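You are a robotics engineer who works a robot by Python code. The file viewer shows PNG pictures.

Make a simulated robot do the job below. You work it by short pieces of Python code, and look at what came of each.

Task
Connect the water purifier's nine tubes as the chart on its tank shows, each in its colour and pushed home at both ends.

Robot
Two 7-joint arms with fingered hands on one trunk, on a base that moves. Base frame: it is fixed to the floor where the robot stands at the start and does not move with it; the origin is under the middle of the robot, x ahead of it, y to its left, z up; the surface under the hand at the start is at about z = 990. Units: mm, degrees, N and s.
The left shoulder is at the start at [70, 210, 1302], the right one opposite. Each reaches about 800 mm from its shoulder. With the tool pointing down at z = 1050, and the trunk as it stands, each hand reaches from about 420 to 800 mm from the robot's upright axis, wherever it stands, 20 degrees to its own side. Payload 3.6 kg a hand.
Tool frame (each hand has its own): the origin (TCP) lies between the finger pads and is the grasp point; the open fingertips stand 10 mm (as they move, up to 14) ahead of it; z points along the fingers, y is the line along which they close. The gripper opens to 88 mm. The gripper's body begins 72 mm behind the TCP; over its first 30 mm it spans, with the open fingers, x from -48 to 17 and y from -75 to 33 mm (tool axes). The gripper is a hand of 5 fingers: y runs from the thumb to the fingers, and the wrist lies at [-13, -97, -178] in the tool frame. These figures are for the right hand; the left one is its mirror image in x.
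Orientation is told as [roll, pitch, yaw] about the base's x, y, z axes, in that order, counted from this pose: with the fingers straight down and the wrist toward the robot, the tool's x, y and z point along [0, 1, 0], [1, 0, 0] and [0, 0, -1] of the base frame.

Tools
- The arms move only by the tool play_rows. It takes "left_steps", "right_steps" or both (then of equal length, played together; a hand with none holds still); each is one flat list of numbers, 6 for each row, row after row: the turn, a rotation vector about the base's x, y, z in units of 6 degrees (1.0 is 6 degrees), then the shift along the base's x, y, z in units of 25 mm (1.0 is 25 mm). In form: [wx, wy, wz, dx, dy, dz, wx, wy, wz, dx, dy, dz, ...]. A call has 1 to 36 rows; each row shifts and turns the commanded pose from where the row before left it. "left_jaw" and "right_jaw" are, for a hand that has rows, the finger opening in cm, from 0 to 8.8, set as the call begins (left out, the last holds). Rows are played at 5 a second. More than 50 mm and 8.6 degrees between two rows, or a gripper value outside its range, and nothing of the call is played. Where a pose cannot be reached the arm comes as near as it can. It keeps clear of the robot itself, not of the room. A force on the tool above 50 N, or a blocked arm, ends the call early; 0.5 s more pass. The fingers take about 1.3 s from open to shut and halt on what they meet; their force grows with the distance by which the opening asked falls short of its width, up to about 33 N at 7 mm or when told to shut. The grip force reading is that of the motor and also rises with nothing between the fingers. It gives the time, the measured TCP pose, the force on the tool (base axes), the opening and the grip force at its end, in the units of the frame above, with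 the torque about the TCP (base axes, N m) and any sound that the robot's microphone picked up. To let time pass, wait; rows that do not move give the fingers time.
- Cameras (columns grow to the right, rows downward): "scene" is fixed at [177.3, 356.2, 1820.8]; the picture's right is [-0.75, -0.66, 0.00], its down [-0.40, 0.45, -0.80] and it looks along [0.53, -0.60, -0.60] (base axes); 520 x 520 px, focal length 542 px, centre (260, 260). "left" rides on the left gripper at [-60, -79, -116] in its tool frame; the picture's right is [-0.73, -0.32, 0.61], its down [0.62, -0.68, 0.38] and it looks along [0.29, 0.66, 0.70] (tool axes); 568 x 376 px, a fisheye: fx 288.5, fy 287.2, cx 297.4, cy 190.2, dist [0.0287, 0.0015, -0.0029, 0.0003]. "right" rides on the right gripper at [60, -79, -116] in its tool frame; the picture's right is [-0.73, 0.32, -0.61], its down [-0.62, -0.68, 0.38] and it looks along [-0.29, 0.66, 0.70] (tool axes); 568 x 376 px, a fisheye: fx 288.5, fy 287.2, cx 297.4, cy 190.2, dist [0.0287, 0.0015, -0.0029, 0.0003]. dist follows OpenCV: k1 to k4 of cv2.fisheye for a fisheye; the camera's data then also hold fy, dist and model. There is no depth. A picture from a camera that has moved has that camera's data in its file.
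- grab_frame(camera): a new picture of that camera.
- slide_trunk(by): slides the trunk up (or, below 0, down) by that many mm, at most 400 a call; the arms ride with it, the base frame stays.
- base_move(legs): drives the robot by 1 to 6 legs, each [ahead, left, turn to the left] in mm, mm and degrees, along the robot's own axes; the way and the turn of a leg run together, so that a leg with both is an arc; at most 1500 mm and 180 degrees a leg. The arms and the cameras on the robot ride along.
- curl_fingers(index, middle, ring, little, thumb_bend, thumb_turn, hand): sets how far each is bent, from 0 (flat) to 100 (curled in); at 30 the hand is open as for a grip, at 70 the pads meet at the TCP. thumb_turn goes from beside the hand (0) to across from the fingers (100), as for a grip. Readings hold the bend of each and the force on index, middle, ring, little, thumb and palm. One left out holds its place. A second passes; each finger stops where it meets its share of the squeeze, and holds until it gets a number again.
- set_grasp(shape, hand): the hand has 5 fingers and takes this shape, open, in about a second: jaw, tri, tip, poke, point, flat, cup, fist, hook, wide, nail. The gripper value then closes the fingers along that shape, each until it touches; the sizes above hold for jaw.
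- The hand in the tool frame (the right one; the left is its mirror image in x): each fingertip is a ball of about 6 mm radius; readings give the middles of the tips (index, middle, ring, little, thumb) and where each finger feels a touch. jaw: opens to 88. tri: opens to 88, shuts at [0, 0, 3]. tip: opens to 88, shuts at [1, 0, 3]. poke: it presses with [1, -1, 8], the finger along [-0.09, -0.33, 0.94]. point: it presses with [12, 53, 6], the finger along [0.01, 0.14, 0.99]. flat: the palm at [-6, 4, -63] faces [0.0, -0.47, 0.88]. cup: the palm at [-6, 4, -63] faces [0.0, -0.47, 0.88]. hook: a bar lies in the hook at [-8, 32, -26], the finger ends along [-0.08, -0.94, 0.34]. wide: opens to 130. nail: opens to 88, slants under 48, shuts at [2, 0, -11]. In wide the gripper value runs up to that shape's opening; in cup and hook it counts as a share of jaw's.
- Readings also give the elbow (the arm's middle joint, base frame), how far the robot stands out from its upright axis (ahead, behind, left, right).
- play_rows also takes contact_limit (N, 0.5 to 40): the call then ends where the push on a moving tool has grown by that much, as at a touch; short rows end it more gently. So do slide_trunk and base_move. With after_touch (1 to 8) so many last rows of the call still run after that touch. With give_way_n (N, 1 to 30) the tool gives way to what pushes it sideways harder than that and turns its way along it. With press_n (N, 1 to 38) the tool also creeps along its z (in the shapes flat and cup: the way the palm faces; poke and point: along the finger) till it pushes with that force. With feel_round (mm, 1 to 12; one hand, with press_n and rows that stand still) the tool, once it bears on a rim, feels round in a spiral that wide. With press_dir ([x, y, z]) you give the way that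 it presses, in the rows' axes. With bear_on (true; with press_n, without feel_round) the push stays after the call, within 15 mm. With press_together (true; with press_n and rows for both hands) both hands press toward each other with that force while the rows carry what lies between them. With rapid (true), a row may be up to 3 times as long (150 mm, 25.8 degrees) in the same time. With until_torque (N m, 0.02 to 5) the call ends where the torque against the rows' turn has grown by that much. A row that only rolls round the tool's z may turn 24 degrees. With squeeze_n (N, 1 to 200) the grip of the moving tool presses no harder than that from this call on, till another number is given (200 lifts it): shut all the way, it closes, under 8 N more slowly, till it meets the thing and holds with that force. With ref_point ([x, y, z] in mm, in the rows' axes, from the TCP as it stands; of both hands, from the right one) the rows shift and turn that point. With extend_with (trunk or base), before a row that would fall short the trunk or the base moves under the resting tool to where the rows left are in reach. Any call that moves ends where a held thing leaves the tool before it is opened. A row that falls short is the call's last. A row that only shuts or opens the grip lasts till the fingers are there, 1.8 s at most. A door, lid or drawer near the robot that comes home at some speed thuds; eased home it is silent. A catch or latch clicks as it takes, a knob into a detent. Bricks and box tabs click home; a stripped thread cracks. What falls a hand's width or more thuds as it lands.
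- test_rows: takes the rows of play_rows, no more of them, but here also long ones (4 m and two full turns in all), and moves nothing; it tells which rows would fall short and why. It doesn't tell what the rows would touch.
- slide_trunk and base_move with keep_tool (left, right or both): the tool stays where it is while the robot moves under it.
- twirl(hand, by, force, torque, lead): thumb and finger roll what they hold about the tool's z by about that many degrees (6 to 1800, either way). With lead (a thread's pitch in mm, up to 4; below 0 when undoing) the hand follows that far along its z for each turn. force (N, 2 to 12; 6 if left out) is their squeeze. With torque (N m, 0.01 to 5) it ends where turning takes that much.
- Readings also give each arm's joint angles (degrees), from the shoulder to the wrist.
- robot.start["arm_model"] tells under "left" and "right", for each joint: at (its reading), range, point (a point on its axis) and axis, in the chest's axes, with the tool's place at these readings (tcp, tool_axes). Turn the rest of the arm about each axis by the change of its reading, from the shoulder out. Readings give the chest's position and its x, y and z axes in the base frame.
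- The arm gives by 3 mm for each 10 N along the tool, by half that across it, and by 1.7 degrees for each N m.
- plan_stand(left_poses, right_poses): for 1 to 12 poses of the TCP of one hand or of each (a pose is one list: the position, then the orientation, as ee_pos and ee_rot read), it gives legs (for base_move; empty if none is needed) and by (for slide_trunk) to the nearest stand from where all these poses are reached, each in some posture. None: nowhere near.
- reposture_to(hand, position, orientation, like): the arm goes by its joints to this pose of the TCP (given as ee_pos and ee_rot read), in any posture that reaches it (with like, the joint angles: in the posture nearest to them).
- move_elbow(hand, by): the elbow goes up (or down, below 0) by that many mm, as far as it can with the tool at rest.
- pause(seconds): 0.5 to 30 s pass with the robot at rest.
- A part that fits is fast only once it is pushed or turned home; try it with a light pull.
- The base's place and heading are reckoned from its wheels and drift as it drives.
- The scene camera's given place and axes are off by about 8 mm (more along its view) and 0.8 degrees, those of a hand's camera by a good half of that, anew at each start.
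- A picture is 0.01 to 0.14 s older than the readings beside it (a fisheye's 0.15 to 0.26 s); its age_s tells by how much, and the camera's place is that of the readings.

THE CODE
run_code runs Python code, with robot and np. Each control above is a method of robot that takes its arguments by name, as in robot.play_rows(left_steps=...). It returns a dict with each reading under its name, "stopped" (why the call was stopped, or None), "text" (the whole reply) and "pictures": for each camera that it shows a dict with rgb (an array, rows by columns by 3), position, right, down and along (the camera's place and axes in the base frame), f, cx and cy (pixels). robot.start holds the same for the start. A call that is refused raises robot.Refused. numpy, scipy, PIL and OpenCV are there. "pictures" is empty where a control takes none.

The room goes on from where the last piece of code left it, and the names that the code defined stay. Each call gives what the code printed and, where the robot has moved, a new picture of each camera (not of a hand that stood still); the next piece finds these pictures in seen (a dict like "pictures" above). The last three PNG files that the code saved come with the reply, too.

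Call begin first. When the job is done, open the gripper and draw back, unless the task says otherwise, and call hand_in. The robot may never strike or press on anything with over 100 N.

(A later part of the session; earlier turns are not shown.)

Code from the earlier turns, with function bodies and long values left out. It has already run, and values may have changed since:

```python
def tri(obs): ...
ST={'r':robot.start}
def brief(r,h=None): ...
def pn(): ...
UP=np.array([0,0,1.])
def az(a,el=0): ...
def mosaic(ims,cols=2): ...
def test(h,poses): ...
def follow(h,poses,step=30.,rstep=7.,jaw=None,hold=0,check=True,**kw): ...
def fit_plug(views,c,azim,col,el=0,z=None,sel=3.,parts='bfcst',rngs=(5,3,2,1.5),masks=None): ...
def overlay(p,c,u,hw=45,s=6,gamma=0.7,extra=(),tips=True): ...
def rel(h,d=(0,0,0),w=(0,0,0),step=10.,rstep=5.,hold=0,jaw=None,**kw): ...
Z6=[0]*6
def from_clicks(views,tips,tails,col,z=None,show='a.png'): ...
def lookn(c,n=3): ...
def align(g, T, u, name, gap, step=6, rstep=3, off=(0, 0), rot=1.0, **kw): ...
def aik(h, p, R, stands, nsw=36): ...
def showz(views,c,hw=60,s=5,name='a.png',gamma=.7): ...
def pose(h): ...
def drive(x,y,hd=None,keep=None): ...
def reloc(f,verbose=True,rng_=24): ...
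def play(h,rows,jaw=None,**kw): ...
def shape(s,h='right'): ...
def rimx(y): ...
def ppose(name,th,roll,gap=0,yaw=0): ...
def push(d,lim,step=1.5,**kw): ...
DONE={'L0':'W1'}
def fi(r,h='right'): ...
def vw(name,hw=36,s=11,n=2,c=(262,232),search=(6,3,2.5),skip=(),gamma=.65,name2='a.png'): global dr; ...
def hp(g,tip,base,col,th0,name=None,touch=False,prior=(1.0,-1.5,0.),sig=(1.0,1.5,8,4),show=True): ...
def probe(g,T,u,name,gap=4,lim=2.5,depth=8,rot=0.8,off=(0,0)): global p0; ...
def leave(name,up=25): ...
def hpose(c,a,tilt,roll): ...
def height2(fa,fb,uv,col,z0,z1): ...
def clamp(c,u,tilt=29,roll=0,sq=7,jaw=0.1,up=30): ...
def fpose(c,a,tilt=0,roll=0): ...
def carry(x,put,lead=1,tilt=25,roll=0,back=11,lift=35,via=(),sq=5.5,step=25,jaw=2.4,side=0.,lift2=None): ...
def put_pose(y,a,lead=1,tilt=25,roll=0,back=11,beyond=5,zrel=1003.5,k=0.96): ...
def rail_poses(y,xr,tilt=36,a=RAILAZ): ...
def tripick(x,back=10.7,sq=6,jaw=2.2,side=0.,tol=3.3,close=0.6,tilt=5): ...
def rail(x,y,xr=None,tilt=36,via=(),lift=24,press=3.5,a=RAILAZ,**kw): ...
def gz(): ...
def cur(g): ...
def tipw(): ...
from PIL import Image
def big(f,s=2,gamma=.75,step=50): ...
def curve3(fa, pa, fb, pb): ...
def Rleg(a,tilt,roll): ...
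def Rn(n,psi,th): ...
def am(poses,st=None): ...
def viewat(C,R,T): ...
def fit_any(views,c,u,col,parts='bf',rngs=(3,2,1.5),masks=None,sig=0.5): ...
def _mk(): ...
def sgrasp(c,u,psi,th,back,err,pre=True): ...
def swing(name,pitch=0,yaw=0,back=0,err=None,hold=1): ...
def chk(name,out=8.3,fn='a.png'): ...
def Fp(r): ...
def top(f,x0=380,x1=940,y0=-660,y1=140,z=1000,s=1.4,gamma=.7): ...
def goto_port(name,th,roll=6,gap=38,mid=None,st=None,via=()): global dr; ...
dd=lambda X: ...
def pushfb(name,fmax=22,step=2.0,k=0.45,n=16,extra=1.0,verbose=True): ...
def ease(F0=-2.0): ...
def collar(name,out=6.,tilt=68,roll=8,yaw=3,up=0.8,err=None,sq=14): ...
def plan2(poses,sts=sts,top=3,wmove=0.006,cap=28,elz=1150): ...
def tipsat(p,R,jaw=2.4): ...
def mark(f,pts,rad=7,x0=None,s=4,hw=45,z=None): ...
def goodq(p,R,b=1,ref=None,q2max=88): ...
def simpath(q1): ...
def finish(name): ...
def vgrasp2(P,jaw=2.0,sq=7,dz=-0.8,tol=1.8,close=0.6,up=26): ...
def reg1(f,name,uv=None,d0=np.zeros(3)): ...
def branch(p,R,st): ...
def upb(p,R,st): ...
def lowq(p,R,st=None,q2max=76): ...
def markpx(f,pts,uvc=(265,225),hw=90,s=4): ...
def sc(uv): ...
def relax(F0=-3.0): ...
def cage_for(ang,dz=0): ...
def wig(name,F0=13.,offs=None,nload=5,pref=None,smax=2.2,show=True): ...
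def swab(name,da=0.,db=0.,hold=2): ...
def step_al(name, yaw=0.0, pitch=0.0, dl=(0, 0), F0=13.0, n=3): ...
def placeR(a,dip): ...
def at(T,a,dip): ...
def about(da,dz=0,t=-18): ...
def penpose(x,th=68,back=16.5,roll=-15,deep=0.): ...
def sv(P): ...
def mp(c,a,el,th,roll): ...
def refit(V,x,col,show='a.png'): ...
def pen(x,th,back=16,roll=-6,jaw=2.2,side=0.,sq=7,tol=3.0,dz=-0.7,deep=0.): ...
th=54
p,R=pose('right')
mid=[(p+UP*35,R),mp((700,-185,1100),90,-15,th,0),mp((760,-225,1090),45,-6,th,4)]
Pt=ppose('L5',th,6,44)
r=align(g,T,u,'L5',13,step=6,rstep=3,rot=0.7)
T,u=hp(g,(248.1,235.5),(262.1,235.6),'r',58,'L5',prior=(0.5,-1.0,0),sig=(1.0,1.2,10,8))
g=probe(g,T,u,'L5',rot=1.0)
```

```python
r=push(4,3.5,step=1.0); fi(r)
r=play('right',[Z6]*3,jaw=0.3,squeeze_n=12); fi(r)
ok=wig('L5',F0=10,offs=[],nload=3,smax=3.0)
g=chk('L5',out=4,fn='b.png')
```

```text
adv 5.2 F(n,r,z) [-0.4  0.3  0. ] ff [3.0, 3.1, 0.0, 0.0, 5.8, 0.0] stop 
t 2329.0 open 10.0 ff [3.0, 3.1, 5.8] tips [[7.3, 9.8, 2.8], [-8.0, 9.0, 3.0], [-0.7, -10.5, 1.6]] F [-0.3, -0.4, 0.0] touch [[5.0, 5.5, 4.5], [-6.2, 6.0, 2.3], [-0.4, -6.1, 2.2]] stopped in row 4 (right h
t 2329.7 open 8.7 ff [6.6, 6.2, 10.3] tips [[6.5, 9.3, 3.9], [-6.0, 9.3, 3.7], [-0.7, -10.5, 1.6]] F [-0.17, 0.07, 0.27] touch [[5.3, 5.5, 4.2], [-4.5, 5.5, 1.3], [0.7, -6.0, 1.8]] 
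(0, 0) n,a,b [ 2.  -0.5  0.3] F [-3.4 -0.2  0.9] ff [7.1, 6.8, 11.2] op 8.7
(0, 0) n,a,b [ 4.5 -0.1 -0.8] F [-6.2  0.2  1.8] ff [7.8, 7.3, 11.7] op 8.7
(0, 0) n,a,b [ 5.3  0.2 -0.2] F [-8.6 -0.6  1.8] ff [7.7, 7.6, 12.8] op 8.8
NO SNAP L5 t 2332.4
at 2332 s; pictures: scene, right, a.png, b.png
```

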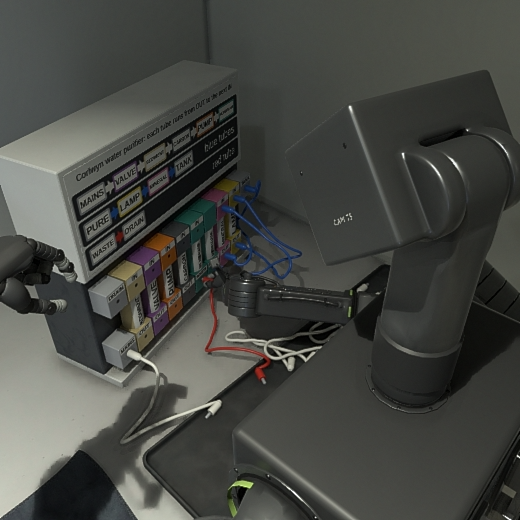

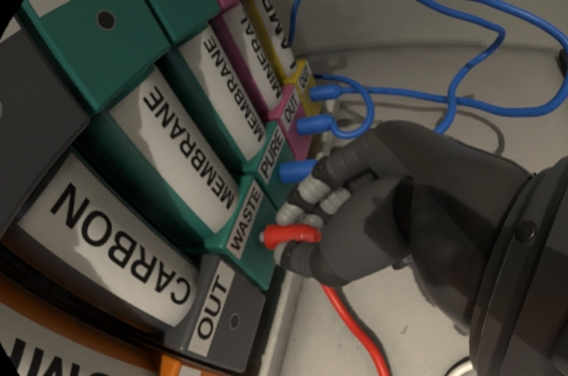

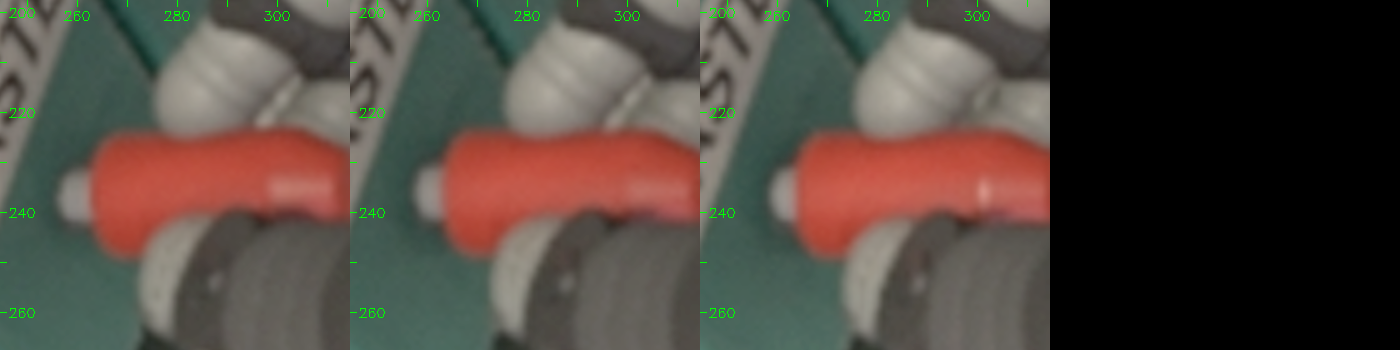

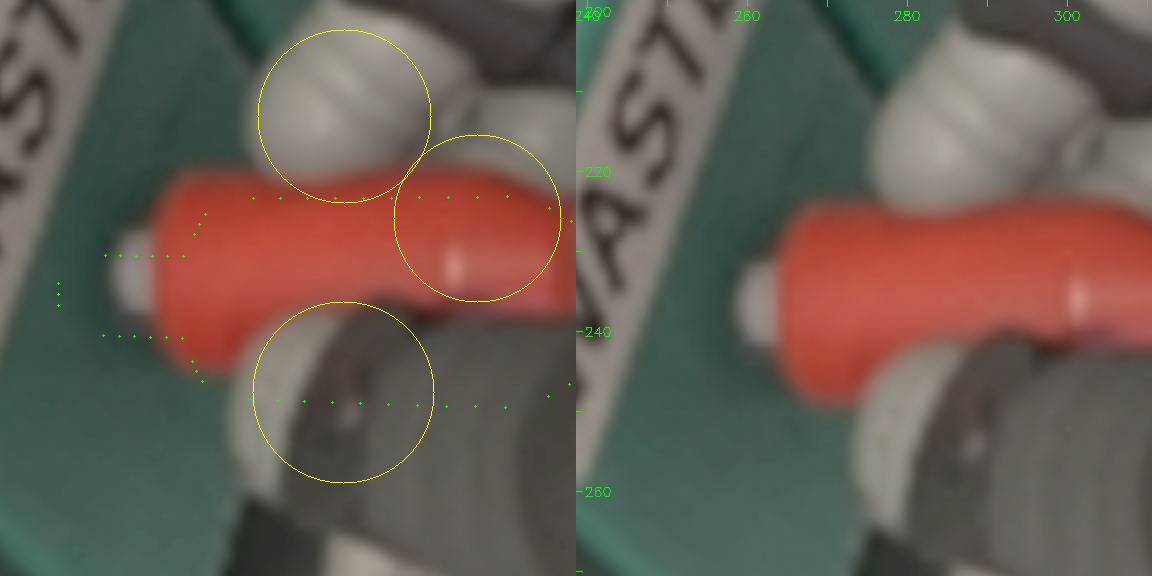

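```python
ok=wig('L5',F0=14,offs=[],nload=3,smax=2.5,pref=ST['pref'])
if not ok:
    relax(); r=play('right',[Z6]*4,jaw=2.8,squeeze_n=200); fi(r)
g=vw('L5',c=(275,235),hw=40,s=9,name2='b.png',skip=('L5',))
```

```text
(0, 0) n,a,b [ 7.1  0.4 -0.3] F [-11.   -0.3   2.1] ff [7.9, 7.9, 12.9] op 8.8
HEARD snap
(0, 0) n,a,b [8.1 0.3 0.2] F [-10.6  -0.4   1.2] ff [7.8, 7.6, 12.8] op 8.8
SEATED L5 t 2334.5
reg right [-2.72 -1.12 -0.54  0.08 -0.01 -0.02] {'L4': 0.0, 'U5': 0.0}
hole px [268.6 237.8]
at 2335 s; pictures: scene, right, a.png, b.png
```

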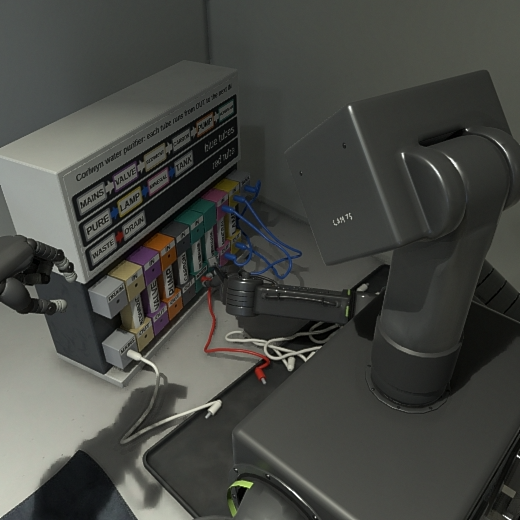

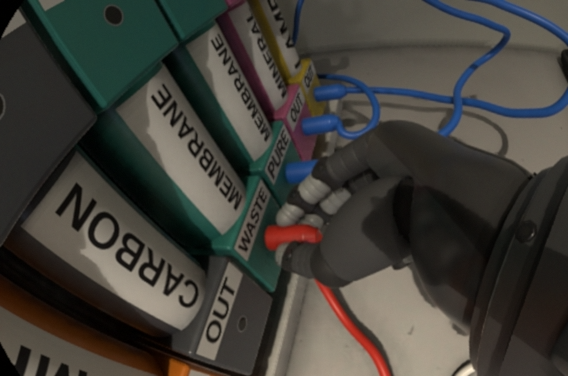

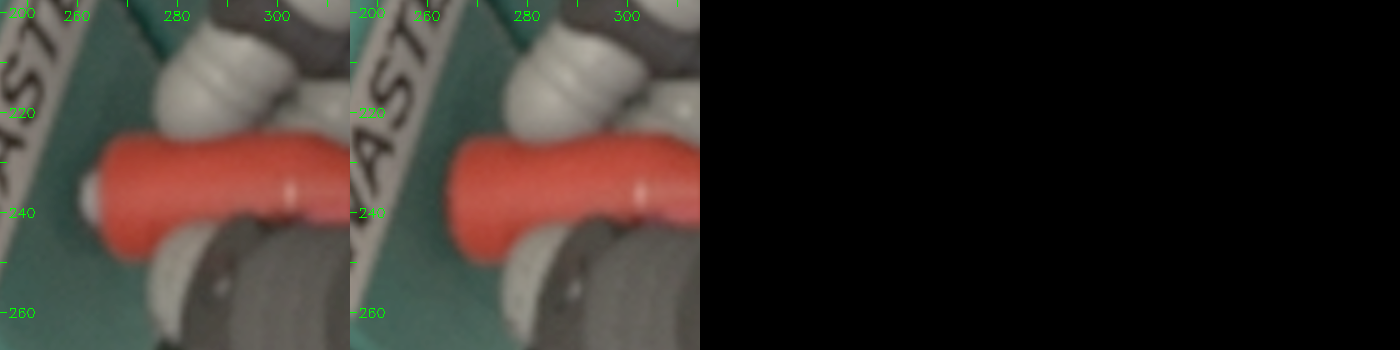

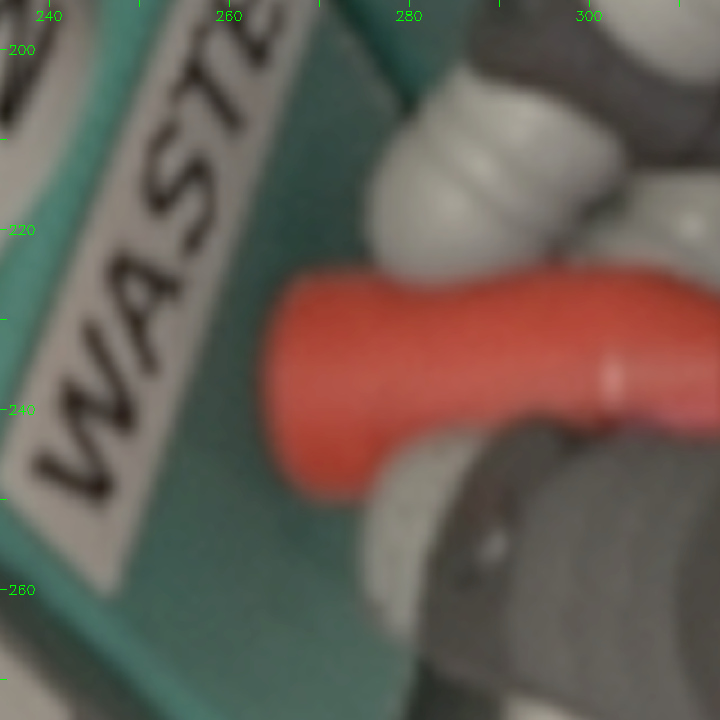

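```python
def fin2(name):
    for i in range(2):
        r=rel('right',pn()*1.3,step=2,hold=3); F=Fp(r); print('final',F,r['right_finger forces'])
        if -F[0]>13: break
    ease(); return leave(name)
g=fin2('L5'); print(DONE)
```

```text
final [-9.6 -1.2  1.1] [7.5, 7.2, 0.0, 0.1, 12.9, 0.0]
final [-11.7  -1.5   0.9] [7.4, 7.4, 0.0, 0.0, 13.4, 0.0]
eased [-0.8  0.1  0.2]
reg right [-2.88 -0.69 -0.27 -0.07  0.18 -0.11] {'L4': 0.03, 'U4': 0.05, 'U5': 0.05}
{'L0': 'W1', 'L8': True, 'U9': True, 'L7': True, 'L6': True, 'U8': True, 'U7': True, 'L5': True}
at 2344 s; pictures: scene, right, b.png
```

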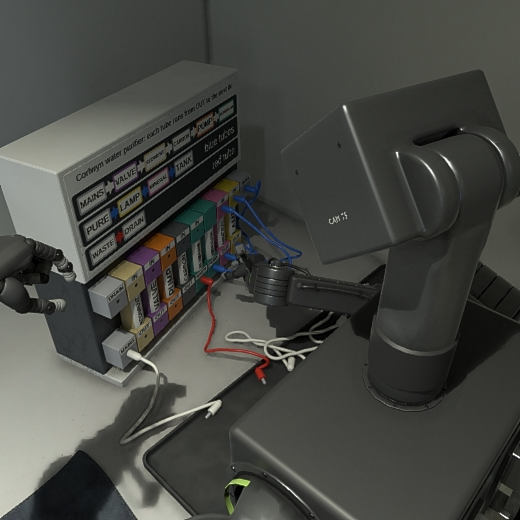

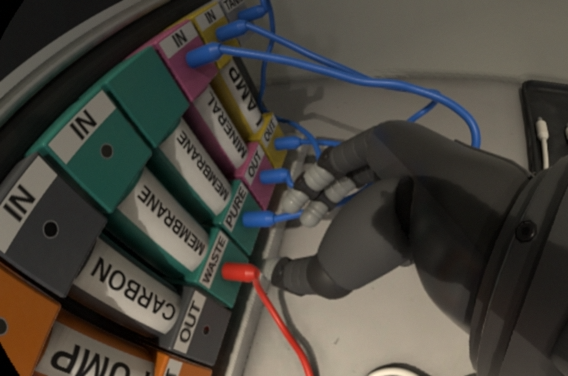

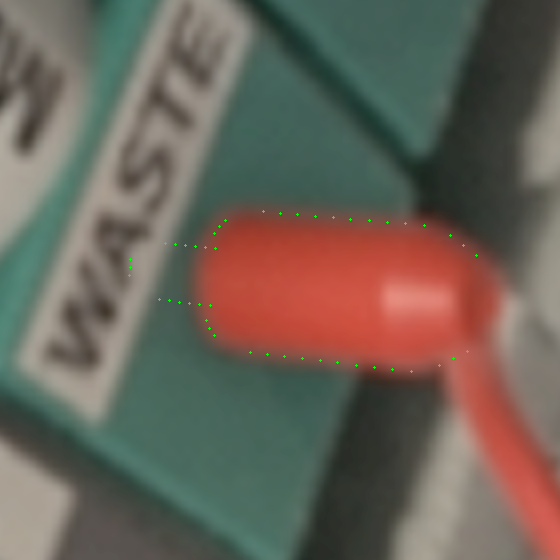

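```python
p,R=pose('right')
r=follow('right',[(p+np.array([-40,0,30]),R),hpose((720,-300,1130),60,20,0)],step=20)
V=sv((((690,-330,1110),75,8),((640,-420,1100),100,5)))
brief(ST['r'],'right')
Image.fromarray(big(V[0],2)).save('a.png'); Image.fromarray(big(V[1],2)).save('b.png')
Image.fromarray(mosaic([top(v,500,880,-480,-60,1000,1.7) for v in V],2)).save('c.png')
```

```text
right pos [614.4, -437.5, 1103.7] rot [5.0, 0.2, 7.8] F [0.1, 0.8, 0.2] open 28.1 grip 0.1 q [11.6, 105.3, -46.8, 107.9, 113.2, -16.7, -15.4] elbow [285.0, -473.8, 1454.6]
stopped None base [224.3, 42.1, -2.2] out [459.0, 267.0, 561.0, 582.0] chest [227.7, 40.3, 1390.5]
at 2351 s; pictures: scene, right, a.png, b.png, c.png
```

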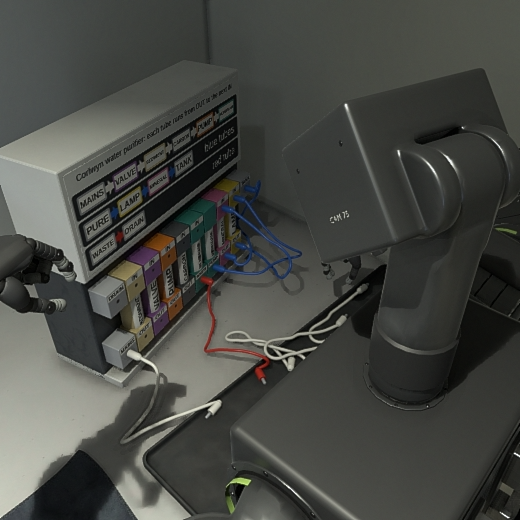

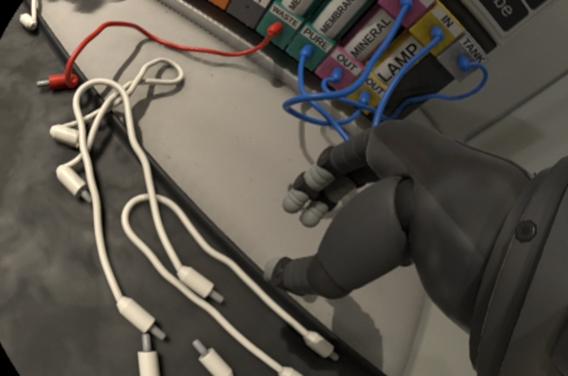

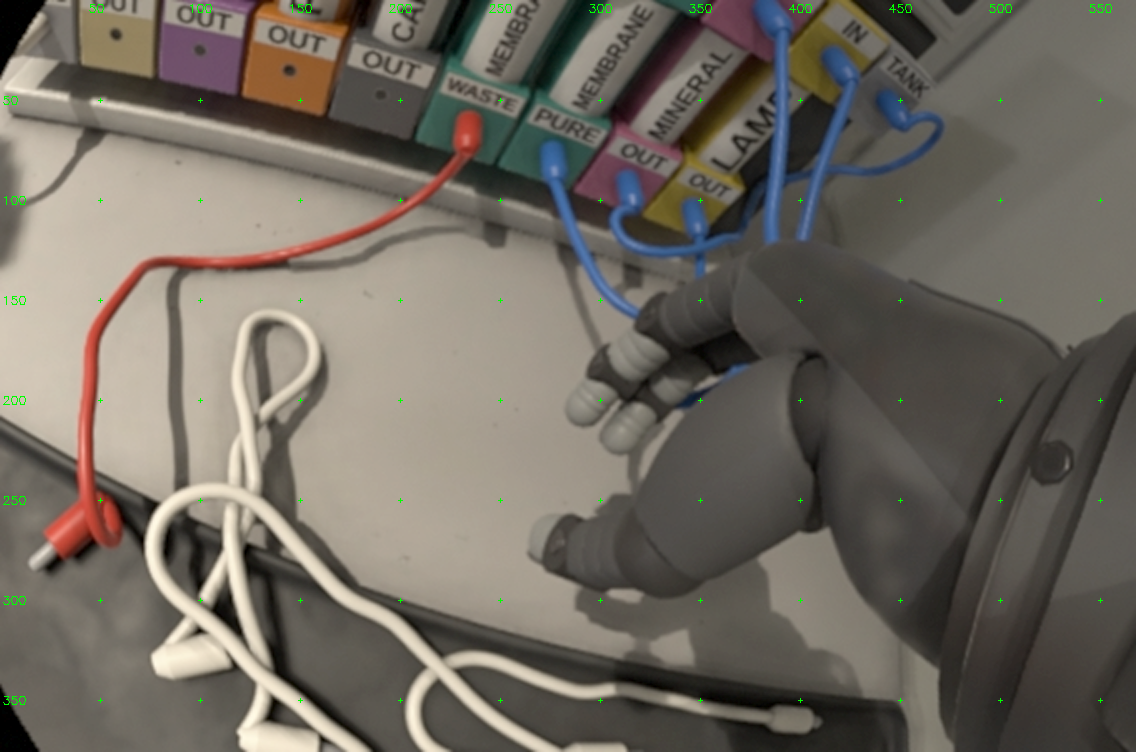

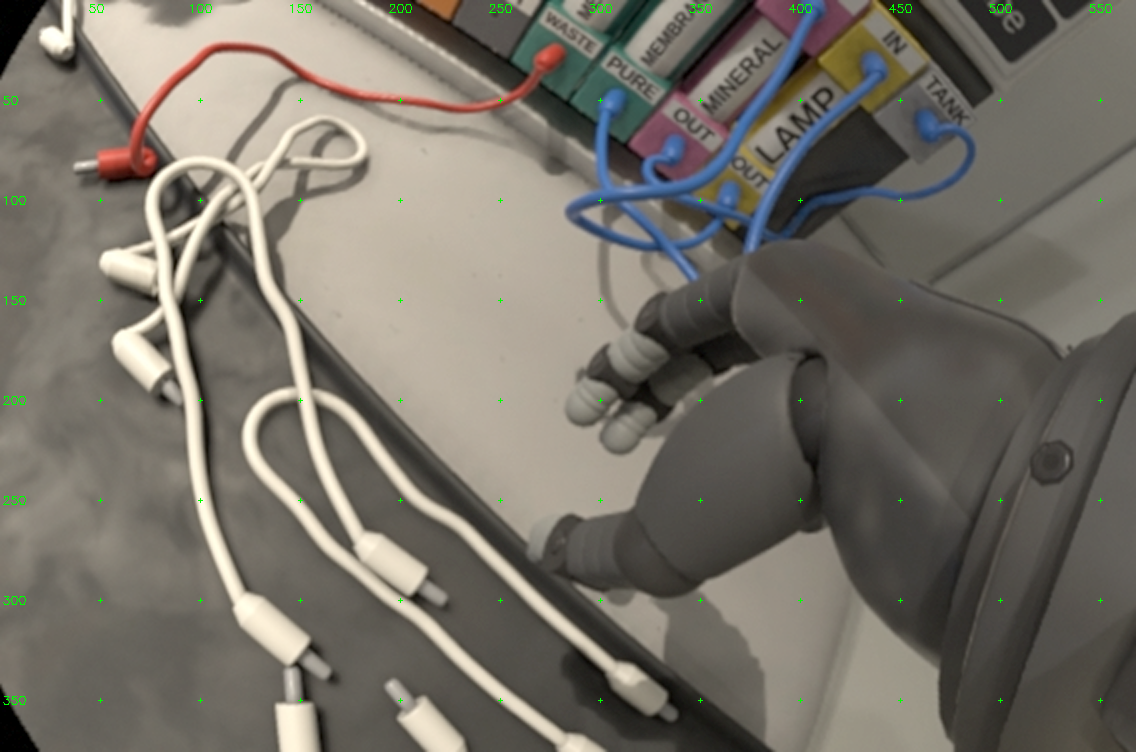

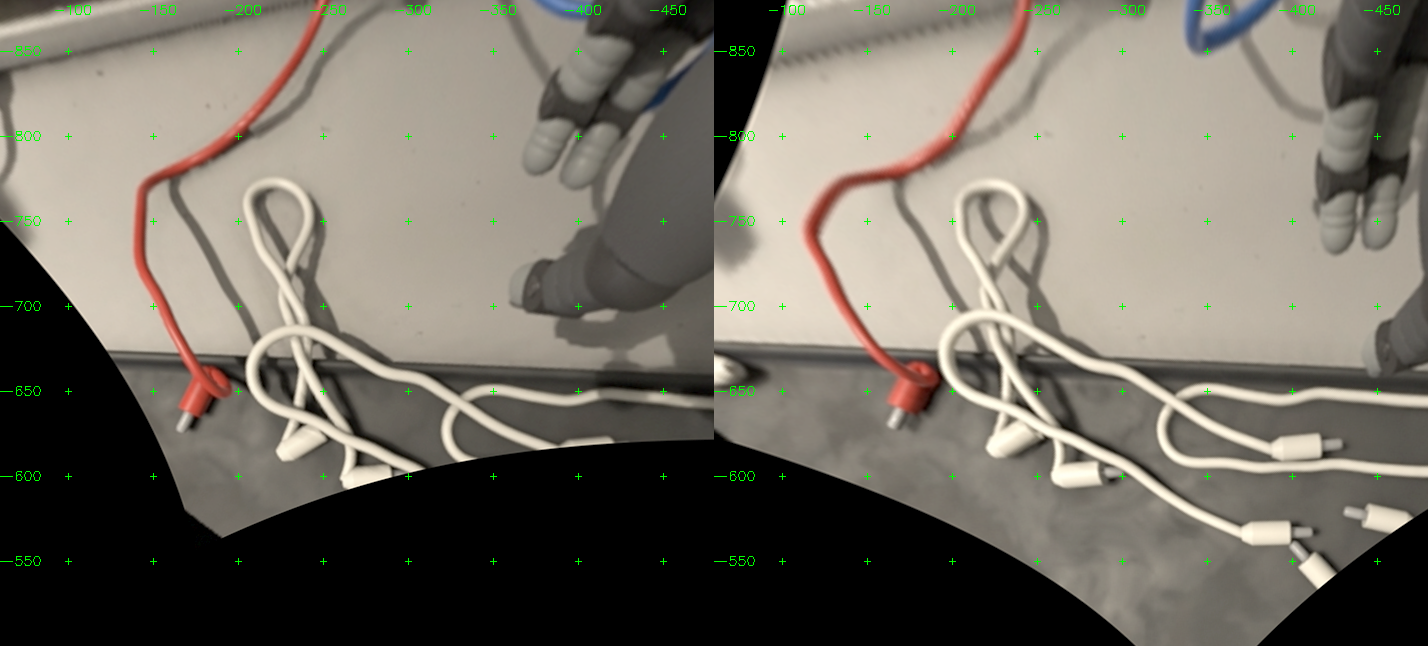

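```python
def best(p,R,st):
    q,M,el=aik('right',p,R,[np.array(st,float)],48); M=M[0,:,1].copy(); q=q[0,:,1]; el=el[0]
    M[(el[:,1]<-545)|(el[:,2]<1130)|(q[:,2]>25)|(q[:,1]<12)|(q[:,1]>110)]=-50; j=M.argmax(); return round(M[j])
PS={'pick':hpose((573,-385,1002),88,10,0),'put220':hpose((672,-330,1012),220,0,0),'put230':hpose((672,-330,1012),230,-10,0),'put-45':hpose((665,-330,1012),-45,0,0),'V40':hpose((672,-330,1012),40,25,0),'V50':hpose((672,-330,1012),50,25,0),'V135':hpose((665,-330,1015),135,33,0),'L4g':ppose('L4',57,6,44),'L4':ppose('L4',57,6,0),'L3g':ppose('L3',57,6,44),'L3':ppose('L3',57,6,0),'U5':ppose('U5',57,6,0),'U5g':ppose('U5',57,6,44),'U3g':ppose('U3',57,6,44)}
print(' '*22,list(PS))
for st in [(235,45,0),(195,87,0),(150,60,0),(150,120,0),(120,60,0),(120,120,0),(150,140,15),(100,60,15),(150,60,-15),(150,140,-15)]:
    print(st,[best(p,R,st+(1388,)) for p,R in PS.values()])
```

```text
['pick', 'put220', 'put230', 'put-45', 'V40', 'V50', 'V135', 'L4g', 'L4', 'L3g', 'L3', 'U5', 'U5g', 'U3g']
(235, 45, 0) [31, 5, 6, -3, 26, 28, 16, 13, 15, 5, 9, 9, 6, 3]
(195, 87, 0) [43, -7, -6, 0, 37, 40, 2, 21, 26, 14, 19, 18, 15, 7]
(150, 60, 0) [45, -50, -50, -1, 36, 45, -50, 24, 29, 18, 23, 19, 16, 7]
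(150, 120, 0) [51, -50, -50, 1, 45, 53, -50, 32, 36, 24, 30, 27, 24, 9]
(120, 60, 0) [50, -50, -50, -3, 38, 48, -50, 30, 33, 24, 27, 23, 19, 6]
(120, 120, 0) [58, -50, -50, -2, 46, 54, -50, 35, 40, 29, 33, 31, 27, 12]
(150, 140, 15) [43, -50, -50, 2, 31, 24, -50, 31, 34, 24, 27, 27, 25, 10]
(100, 60, 15) [41, -50, -50, 1, 40, 48, -50, 27, 35, 21, 29, 22, 19, 6]
(150, 60, -15) [53, -50, -50, -50, 37, 46, -50, 27, -50, 17, -50, 27, 22, 9]
(150, 140, -15) [52, -50, -50, -50, 46, 53, -50, 37, -50, 31, 14, 37, 31, 17]
at 2351 s; pictures: none, as the robot has not moved
```

```python
for st in [(235,45,0),(195,87,0),(150,120,0),(200,87,15)]:
  for y in (-130,-250,-330):
    for t in (-10,15):
        print(st,y,t,[(a,best(*hpose((670,y,1012),a,t,0),st+(1388,))) for a in (-45,-30,-15,0,180,195,210,225)])
```

```text
(235, 45, 0) -130 -10 [(-45, -6), (-30, 1), (-15, -1), (0, 1), (180, 37), (195, 38), (210, 30), (225, 23)]
(235, 45, 0) -130 15 [(-45, -6), (-30, -5), (-15, -3), (0, 3), (180, 29), (195, 21), (210, 15), (225, 10)]
(235, 45, 0) -250 -10 [(-45, -1), (-30, 1), (-15, 2), (0, 0), (180, 40), (195, 29), (210, 21), (225, 15)]
(235, 45, 0) -250 15 [(-45, 1), (-30, 0), (-15, 2), (0, -1), (180, 19), (195, 12), (210, 7), (225, 2)]
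(235, 45, 0) -330 -10 [(-45, 0), (-30, -1), (-15, 2), (0, 0), (180, 30), (195, 22), (210, 15), (225, 8)]
(235, 45, 0) -330 15 [(-45, 1), (-30, 0), (-15, -5), (0, 1), (180, 10), (195, 4), (210, 0), (225, -2)]
(195, 87, 0) -130 -10 [(-45, -2), (-30, 1), (-15, 0), (0, 4), (180, 43), (195, 34), (210, 25), (225, 18)]
(195, 87, 0) -130 15 [(-45, 0), (-30, 3), (-15, 1), (0, -1), (180, 20), (195, 13), (210, 6), (225, 1)]
(195, 87, 0) -250 -10 [(-45, -1), (-30, 0), (-15, 0), (0, 4), (180, 30), (195, 21), (210, 15), (225, 7)]
(195, 87, 0) -250 15 [(-45, 0), (-30, 0), (-15, -5), (0, 1), (180, 9), (195, 2), (210, -4), (225, -7)]
(195, 87, 0) -330 -10 [(-45, -3), (-30, -1), (-15, 3), (0, 5), (180, 22), (195, 12), (210, 4), (225, -4)]
(195, 87, 0) -330 15 [(-45, -5), (-30, -4), (-15, 2), (0, 6), (180, -7), (195, -50), (210, -50), (225, -50)]
(150, 120, 0) -130 -10 [(-45, -9), (-30, -3), (-15, -1), (0, 1), (180, 35), (195, 25), (210, 17), (225, 9)]
(150, 120, 0) -130 15 [(-45, 0), (-30, -3), (-15, -6), (0, -1), (180, 10), (195, 0), (210, -10), (225, -50)]
(150, 120, 0) -250 -10 [(-45, -6), (-30, -2), (-15, 0), (0, 3), (180, 22), (195, 13), (210, 2), (225, -9)]
(150, 120, 0) -250 15 [(-45, -7), (-30, -3), (-15, 3), (0, 9), (180, -50), (195, -50), (210, -50), (225, -50)]
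(150, 120, 0) -330 -10 [(-45, -8), (-30, -2), (-15, 4), (0, 8), (180, 10), (195, -50), (210, -50), (225, -50)]
(150, 120, 0) -330 15 [(-45, 2), (-30, 5), (-15, 9), (0, 14), (180, -50), (195, -50), (210, -50), (225, -50)]
(200, 87, 15) -130 -10 [(-45, -3), (-30, 1), (-15, 0), (0, -1), (180, 38), (195, 37), (210, 28), (225, 20)]
(200, 87, 15) -130 15 [(-45, 0), (-30, -1), (-15, 0), (0, -1), (180, 25), (195, 18), (210, 13), (225, 7)]
(200, 87, 15) -250 -10 [(-45, -2), (-30, -2), (-15, -2), (0, -1), (180, 33), (195, 25), (210, 15), (225, 9)]
(200, 87, 15) -250 15 [(-45, -2), (-30, -2), (-15, -3), (0, -2), (180, 14), (195, 7), (210, 3), (225, 0)]
(200, 87, 15) -330 -10 [(-45, -3), (-30, -3), (-15, 1), (0, 0), (180, 22), (195, 15), (210, 8), (225, 1)]
(200, 87, 15) -330 15 [(-45, -2), (-30, -6), (-15, -1), (0, 6), (180, 2), (195, -3), (210, -5), (225, -7)]
at 2351 s; pictures: none, as the robot has not moved
```

```python
print([round(rimx(y),1) for y in (-150,-250,-300,-350,-400)])
PS={'pick':hpose((570,-385,1002),88,-15,0),'put185':hpose((688,-315,1005),188,-10,0),'V5':hpose((688,-315,1003),5,32,0),'V12':hpose((688,-315,1003),12,32,0),'V20':hpose((688,-315,1003),20,32,0),'L4g':ppose('L4',57,6,44),'L4':ppose('L4',57,6,0),'L3g':ppose('L3',57,6,44),'L3':ppose('L3',57,6,0),'U5':ppose('U5',57,6,0),'U5g':ppose('U5',57,6,44),'U3g':ppose('U3',57,6,44)}
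print(' '*12,list(PS))
for st in [(235,45,0),(195,87,0),(170,100,0),(150,60,0),(150,120,0),(120,60,0),(120,120,0),(150,140,15),(170,160,15),(170,160,0)]:
    print(st,[best(p,R,st+(1388,)) for p,R in PS.values()])
```

```text
[np.float64(670.0), np.float64(666.0), np.float64(664.0), np.float64(662.0), np.float64(660.0)]
             ['pick', 'put185', 'V5', 'V12', 'V20', 'L4g', 'L4', 'L3g', 'L3', 'U5', 'U5g', 'U3g']
(235, 45, 0) [19, 25, 2, 4, 12, 13, 15, 5, 9, 9, 6, 3]
(195, 87, 0) [30, 16, 6, 12, 20, 21, 26, 14, 19, 18, 15, 7]
(170, 100, 0) [35, 11, 9, 15, 23, 26, 32, 20, 25, 22, 19, 5]
(150, 60, 0) [33, 14, 5, 11, 18, 24, 29, 18, 23, 19, 16, 7]
(150, 120, 0) [41, -50, 13, 19, 27, 32, 36, 24, 30, 27, 24, 9]
(120, 60, 0) [38, 5, 8, 13, 21, 30, 33, 24, 27, 23, 19, 6]
(120, 120, 0) [47, -50, 16, 21, 29, 35, 40, 29, 33, 31, 27, 12]
(150, 140, 15) [42, 2, 17, 24, 31, 31, 34, 24, 27, 27, 25, 10]
(170, 160, 15) [41, 1, 19, 25, 31, 32, 34, 25, 27, 28, 27, 12]
(170, 160, 0) [36, -50, 17, 24, 32, 33, 37, 27, 31, 30, 28, 12]
at 2351 s; pictures: none, as the robot has not moved
```

```python
r=follow('right',[hpose((660,-300,1100),85,12,0)],step=20)
r=drive(187,88,0,keep='right')
g,d,obs=reloc(lookn('right',2))
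play('right',[Z6],squeeze_n=200); shape('tip'); play('right',[Z6]*2,jaw=2.4)
V=sv((((590,-440,1050),90,0),((625,-410,1052),140,0)))
showz(V,np.array([572,-388,1002.]),hw=60,s=5)
```

```text
base [ 187.9   86.8    0.2 1390.7] None
reg right [ 0.87 -0.53 -1.02  0.06 -0.   -0.05] {'L1': 0.03, 'L2': 0.08, 'L3': 0.07, 'L4': 0.02}
at 2363 s; pictures: scene, right, left, a.png
```

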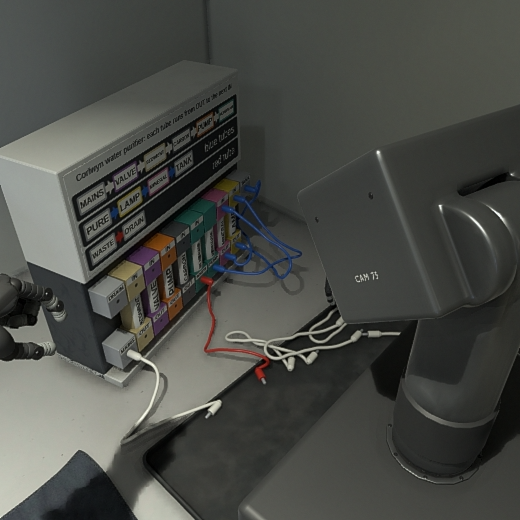

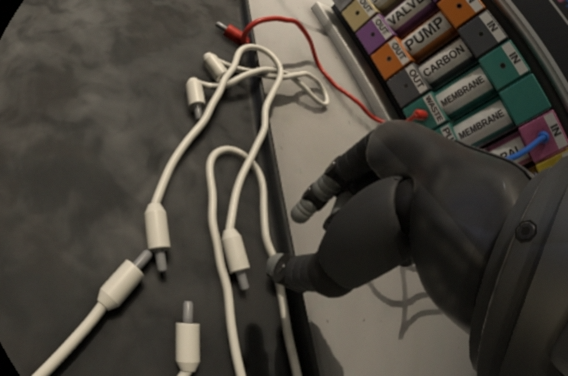

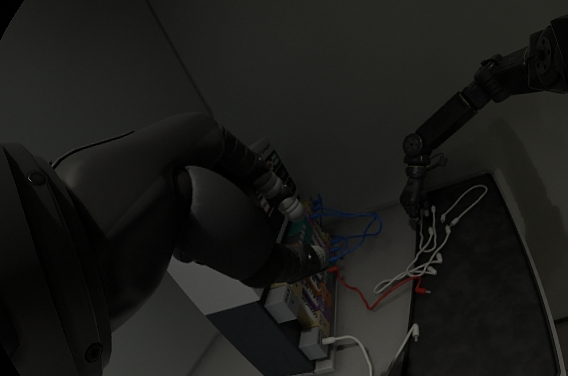

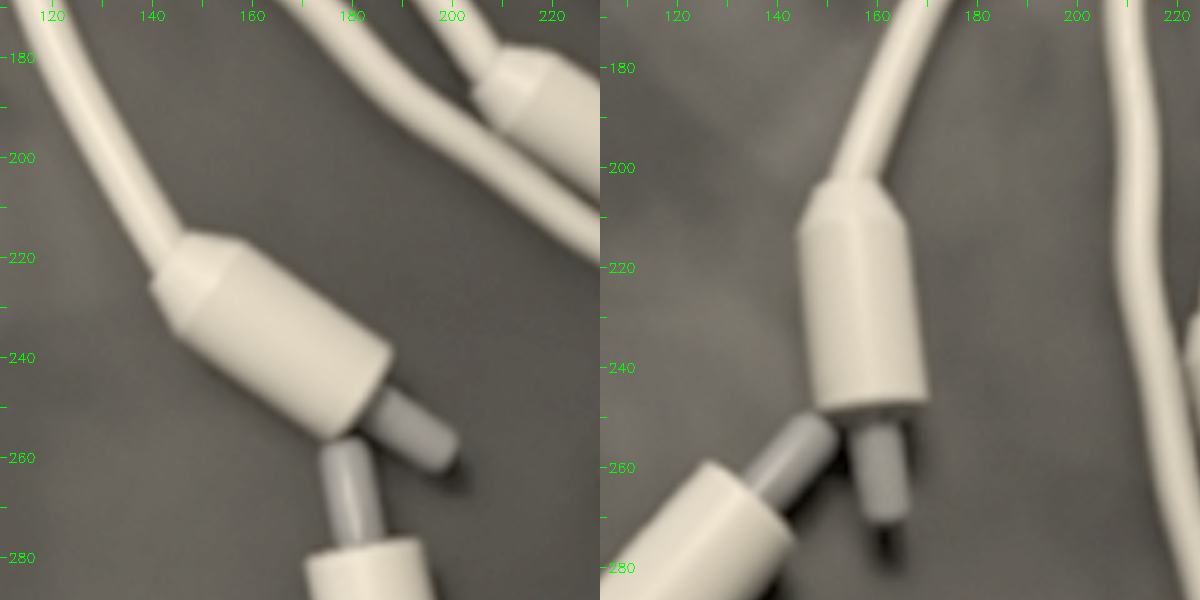

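```python
x=from_clicks(V,[(200,261),(161,271)],[(143,220),(155,202)],'w',show='b.png')
x[2]=1002; x[4]=0
put=put_pose(-305,10,-1,-12,0,13,beyond=5,zrel=1003.5); print(put[0])
via=[hpose((590,-355,1060),135,-12,0),hpose((625,-325,1060),180,-12,0)]
r=carry(x,put,lead=-1,tilt=-12,back=13,lift=45,lift2=30,via=via,sq=5.5)
V=sv((((705,-350,1055),130,5),((665,-365,1055),75,8)))
showz(V,np.array([690,-303,1002.]),hw=60,s=5)
```

```text
len 42.2 plug [ 566.3 -399.5 1003.4  -90.     2.2] [47, 47] 0.33
[ 682.37 -302.61 1006.43]
touch z 1006.3 want 1004.9 None
pos [541.7, -400.2, 1006.2] rot [-12.0, 0.2, -2.0] F [-0.54, -0.52, 2.55] M [0.02, 0.05, 0.02] open 10.9 grip 5.2 ff [4.6, 0.0, 0.0, 0.1, 5.4, 0.0] tips [[2.0, 10.4, 3.5], [-6.8, -2.1, -49.1], [-0.5, -12.3, 1.6]] stop None [('right_touch', [[1.0, 7.2, 4.0], None, None, None, [-0.3, -7.7, 5.0]])]
t 2376.5 open 11.0 ff [4.6, 0.0, 4.9] tips [[2.0, 10.4, 3.5], [-6.8, -2.1, -49.1], [0.2, -12.0, 2.4]] F [2.2, 0.6, 2.6] touch [[0.7, 6.2, 4.2], [0.5, -6.6, 3.7]] stopped in row 2 (right h
held for 6.2
at 2384 s; pictures: scene, right, b.png, a.png
```

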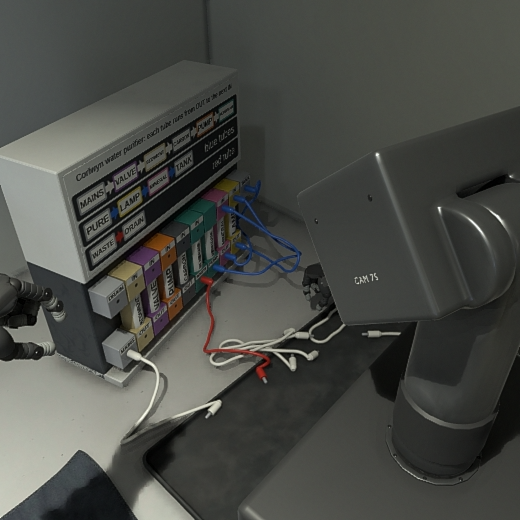

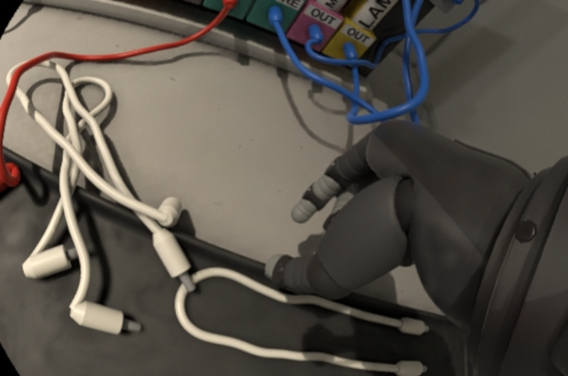

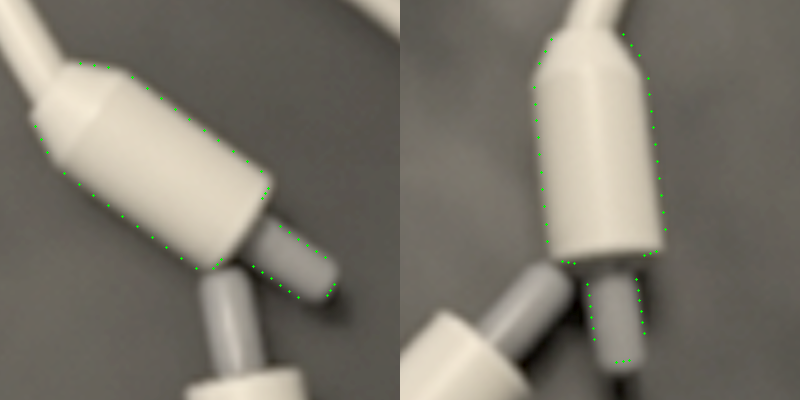

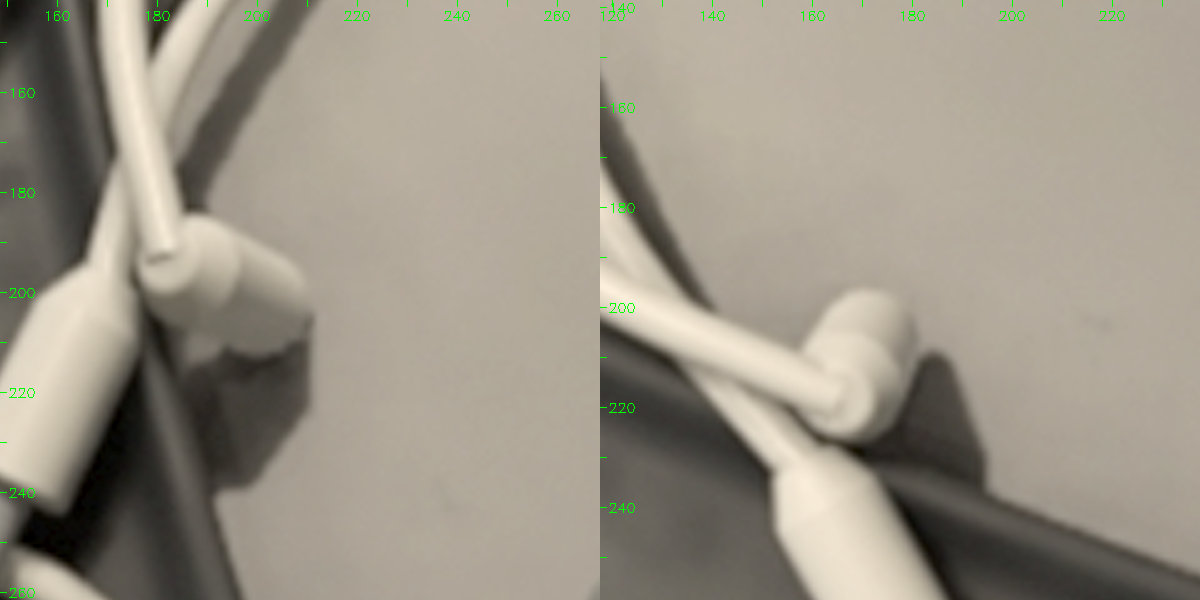

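```python
B,e=tri([(V[0],(181,195)),(V[1],(165,219))]); print(B.round(1),e)
best_=None
for a0 in (0,20):
  for e0 in (-40,-55):
    y,n,e=fit_plug(V,B+28*az(a0,e0),a0,'w',el=e0,sel=15.,rngs=(4,3,2,1.5),parts='bfc'); print(y.round(1),n,round(e,2),'tip',(y[:3]+10.1*az(y[3],y[4])).round(1))
    if best_ is None or e<best_[0]: best_=(e,y)
x2=best_[1]
Image.fromarray(mosaic([overlay(f,x2[:3],az(x2[3],x2[4]),hw=40,s=7) for f in V],2)).save('a.png')
Image.fromarray(mosaic([top(v,570,830,-390,-100,1005,2.3) for v in V],2)).save('c.png')
```

```text
[ 666.7 -299.5 1016.4] [array([ 0.4, -0.2]), array([-0.1,  0.4])]
[ 684.5 -300.7 1000.2   -3.9  -45.4] [27, 26] 0.21 tip [ 691.6 -301.2  993. ]
[ 678.4 -300.1 1001.4   -1.7  -59.9] [25, 25] 0.34 tip [ 683.5 -300.2  992.7]
[ 691.9 -292.8  999.    14.4  -39. ] [14, 12] 0.17 tip [ 699.5 -290.8  992.6]
[ 681.1 -294.7  996.6   24.4  -56.1] [18, 30] 0.37 tip [ 686.2 -292.4  988.2]
at 2384 s; pictures: a.png, c.png
```

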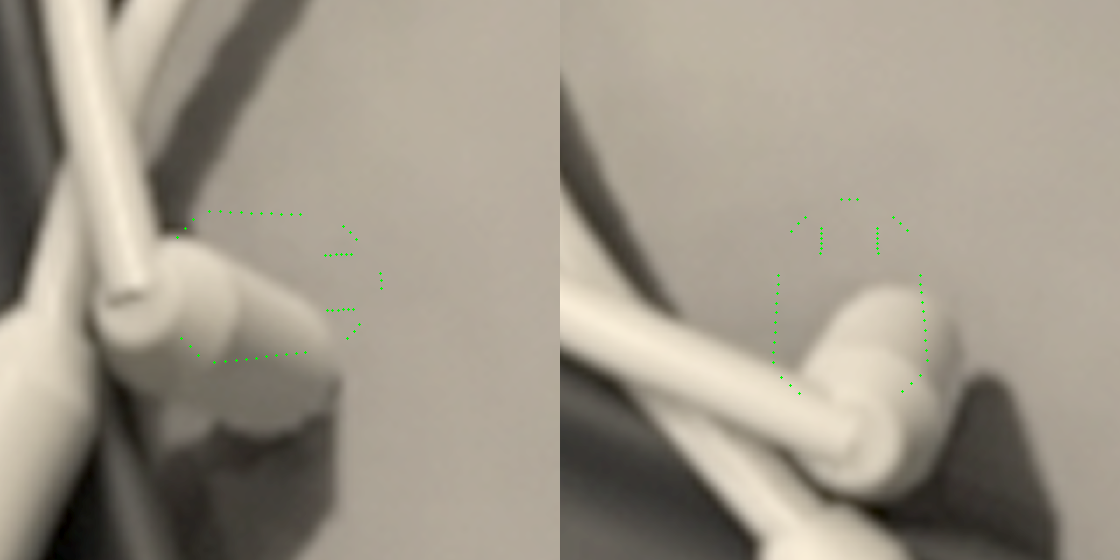

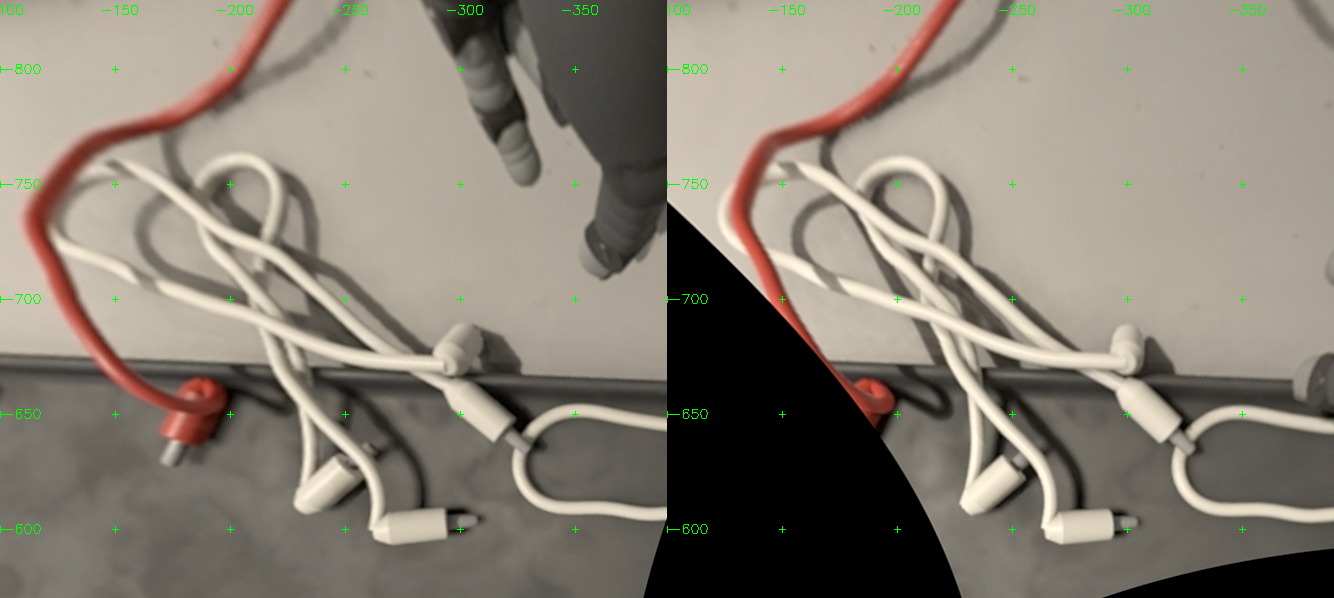

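```python
V=sv((((590,-470,1055),85,5),((610,-450,1055),135,0)))
Image.fromarray(mosaic([big(v,1.5) for v in V],1)).save('b.png')
showz(V,np.array([555,-430,1002.]),hw=75,s=4)
```

```text
at 2388 s; pictures: scene, right, b.png, a.png
```

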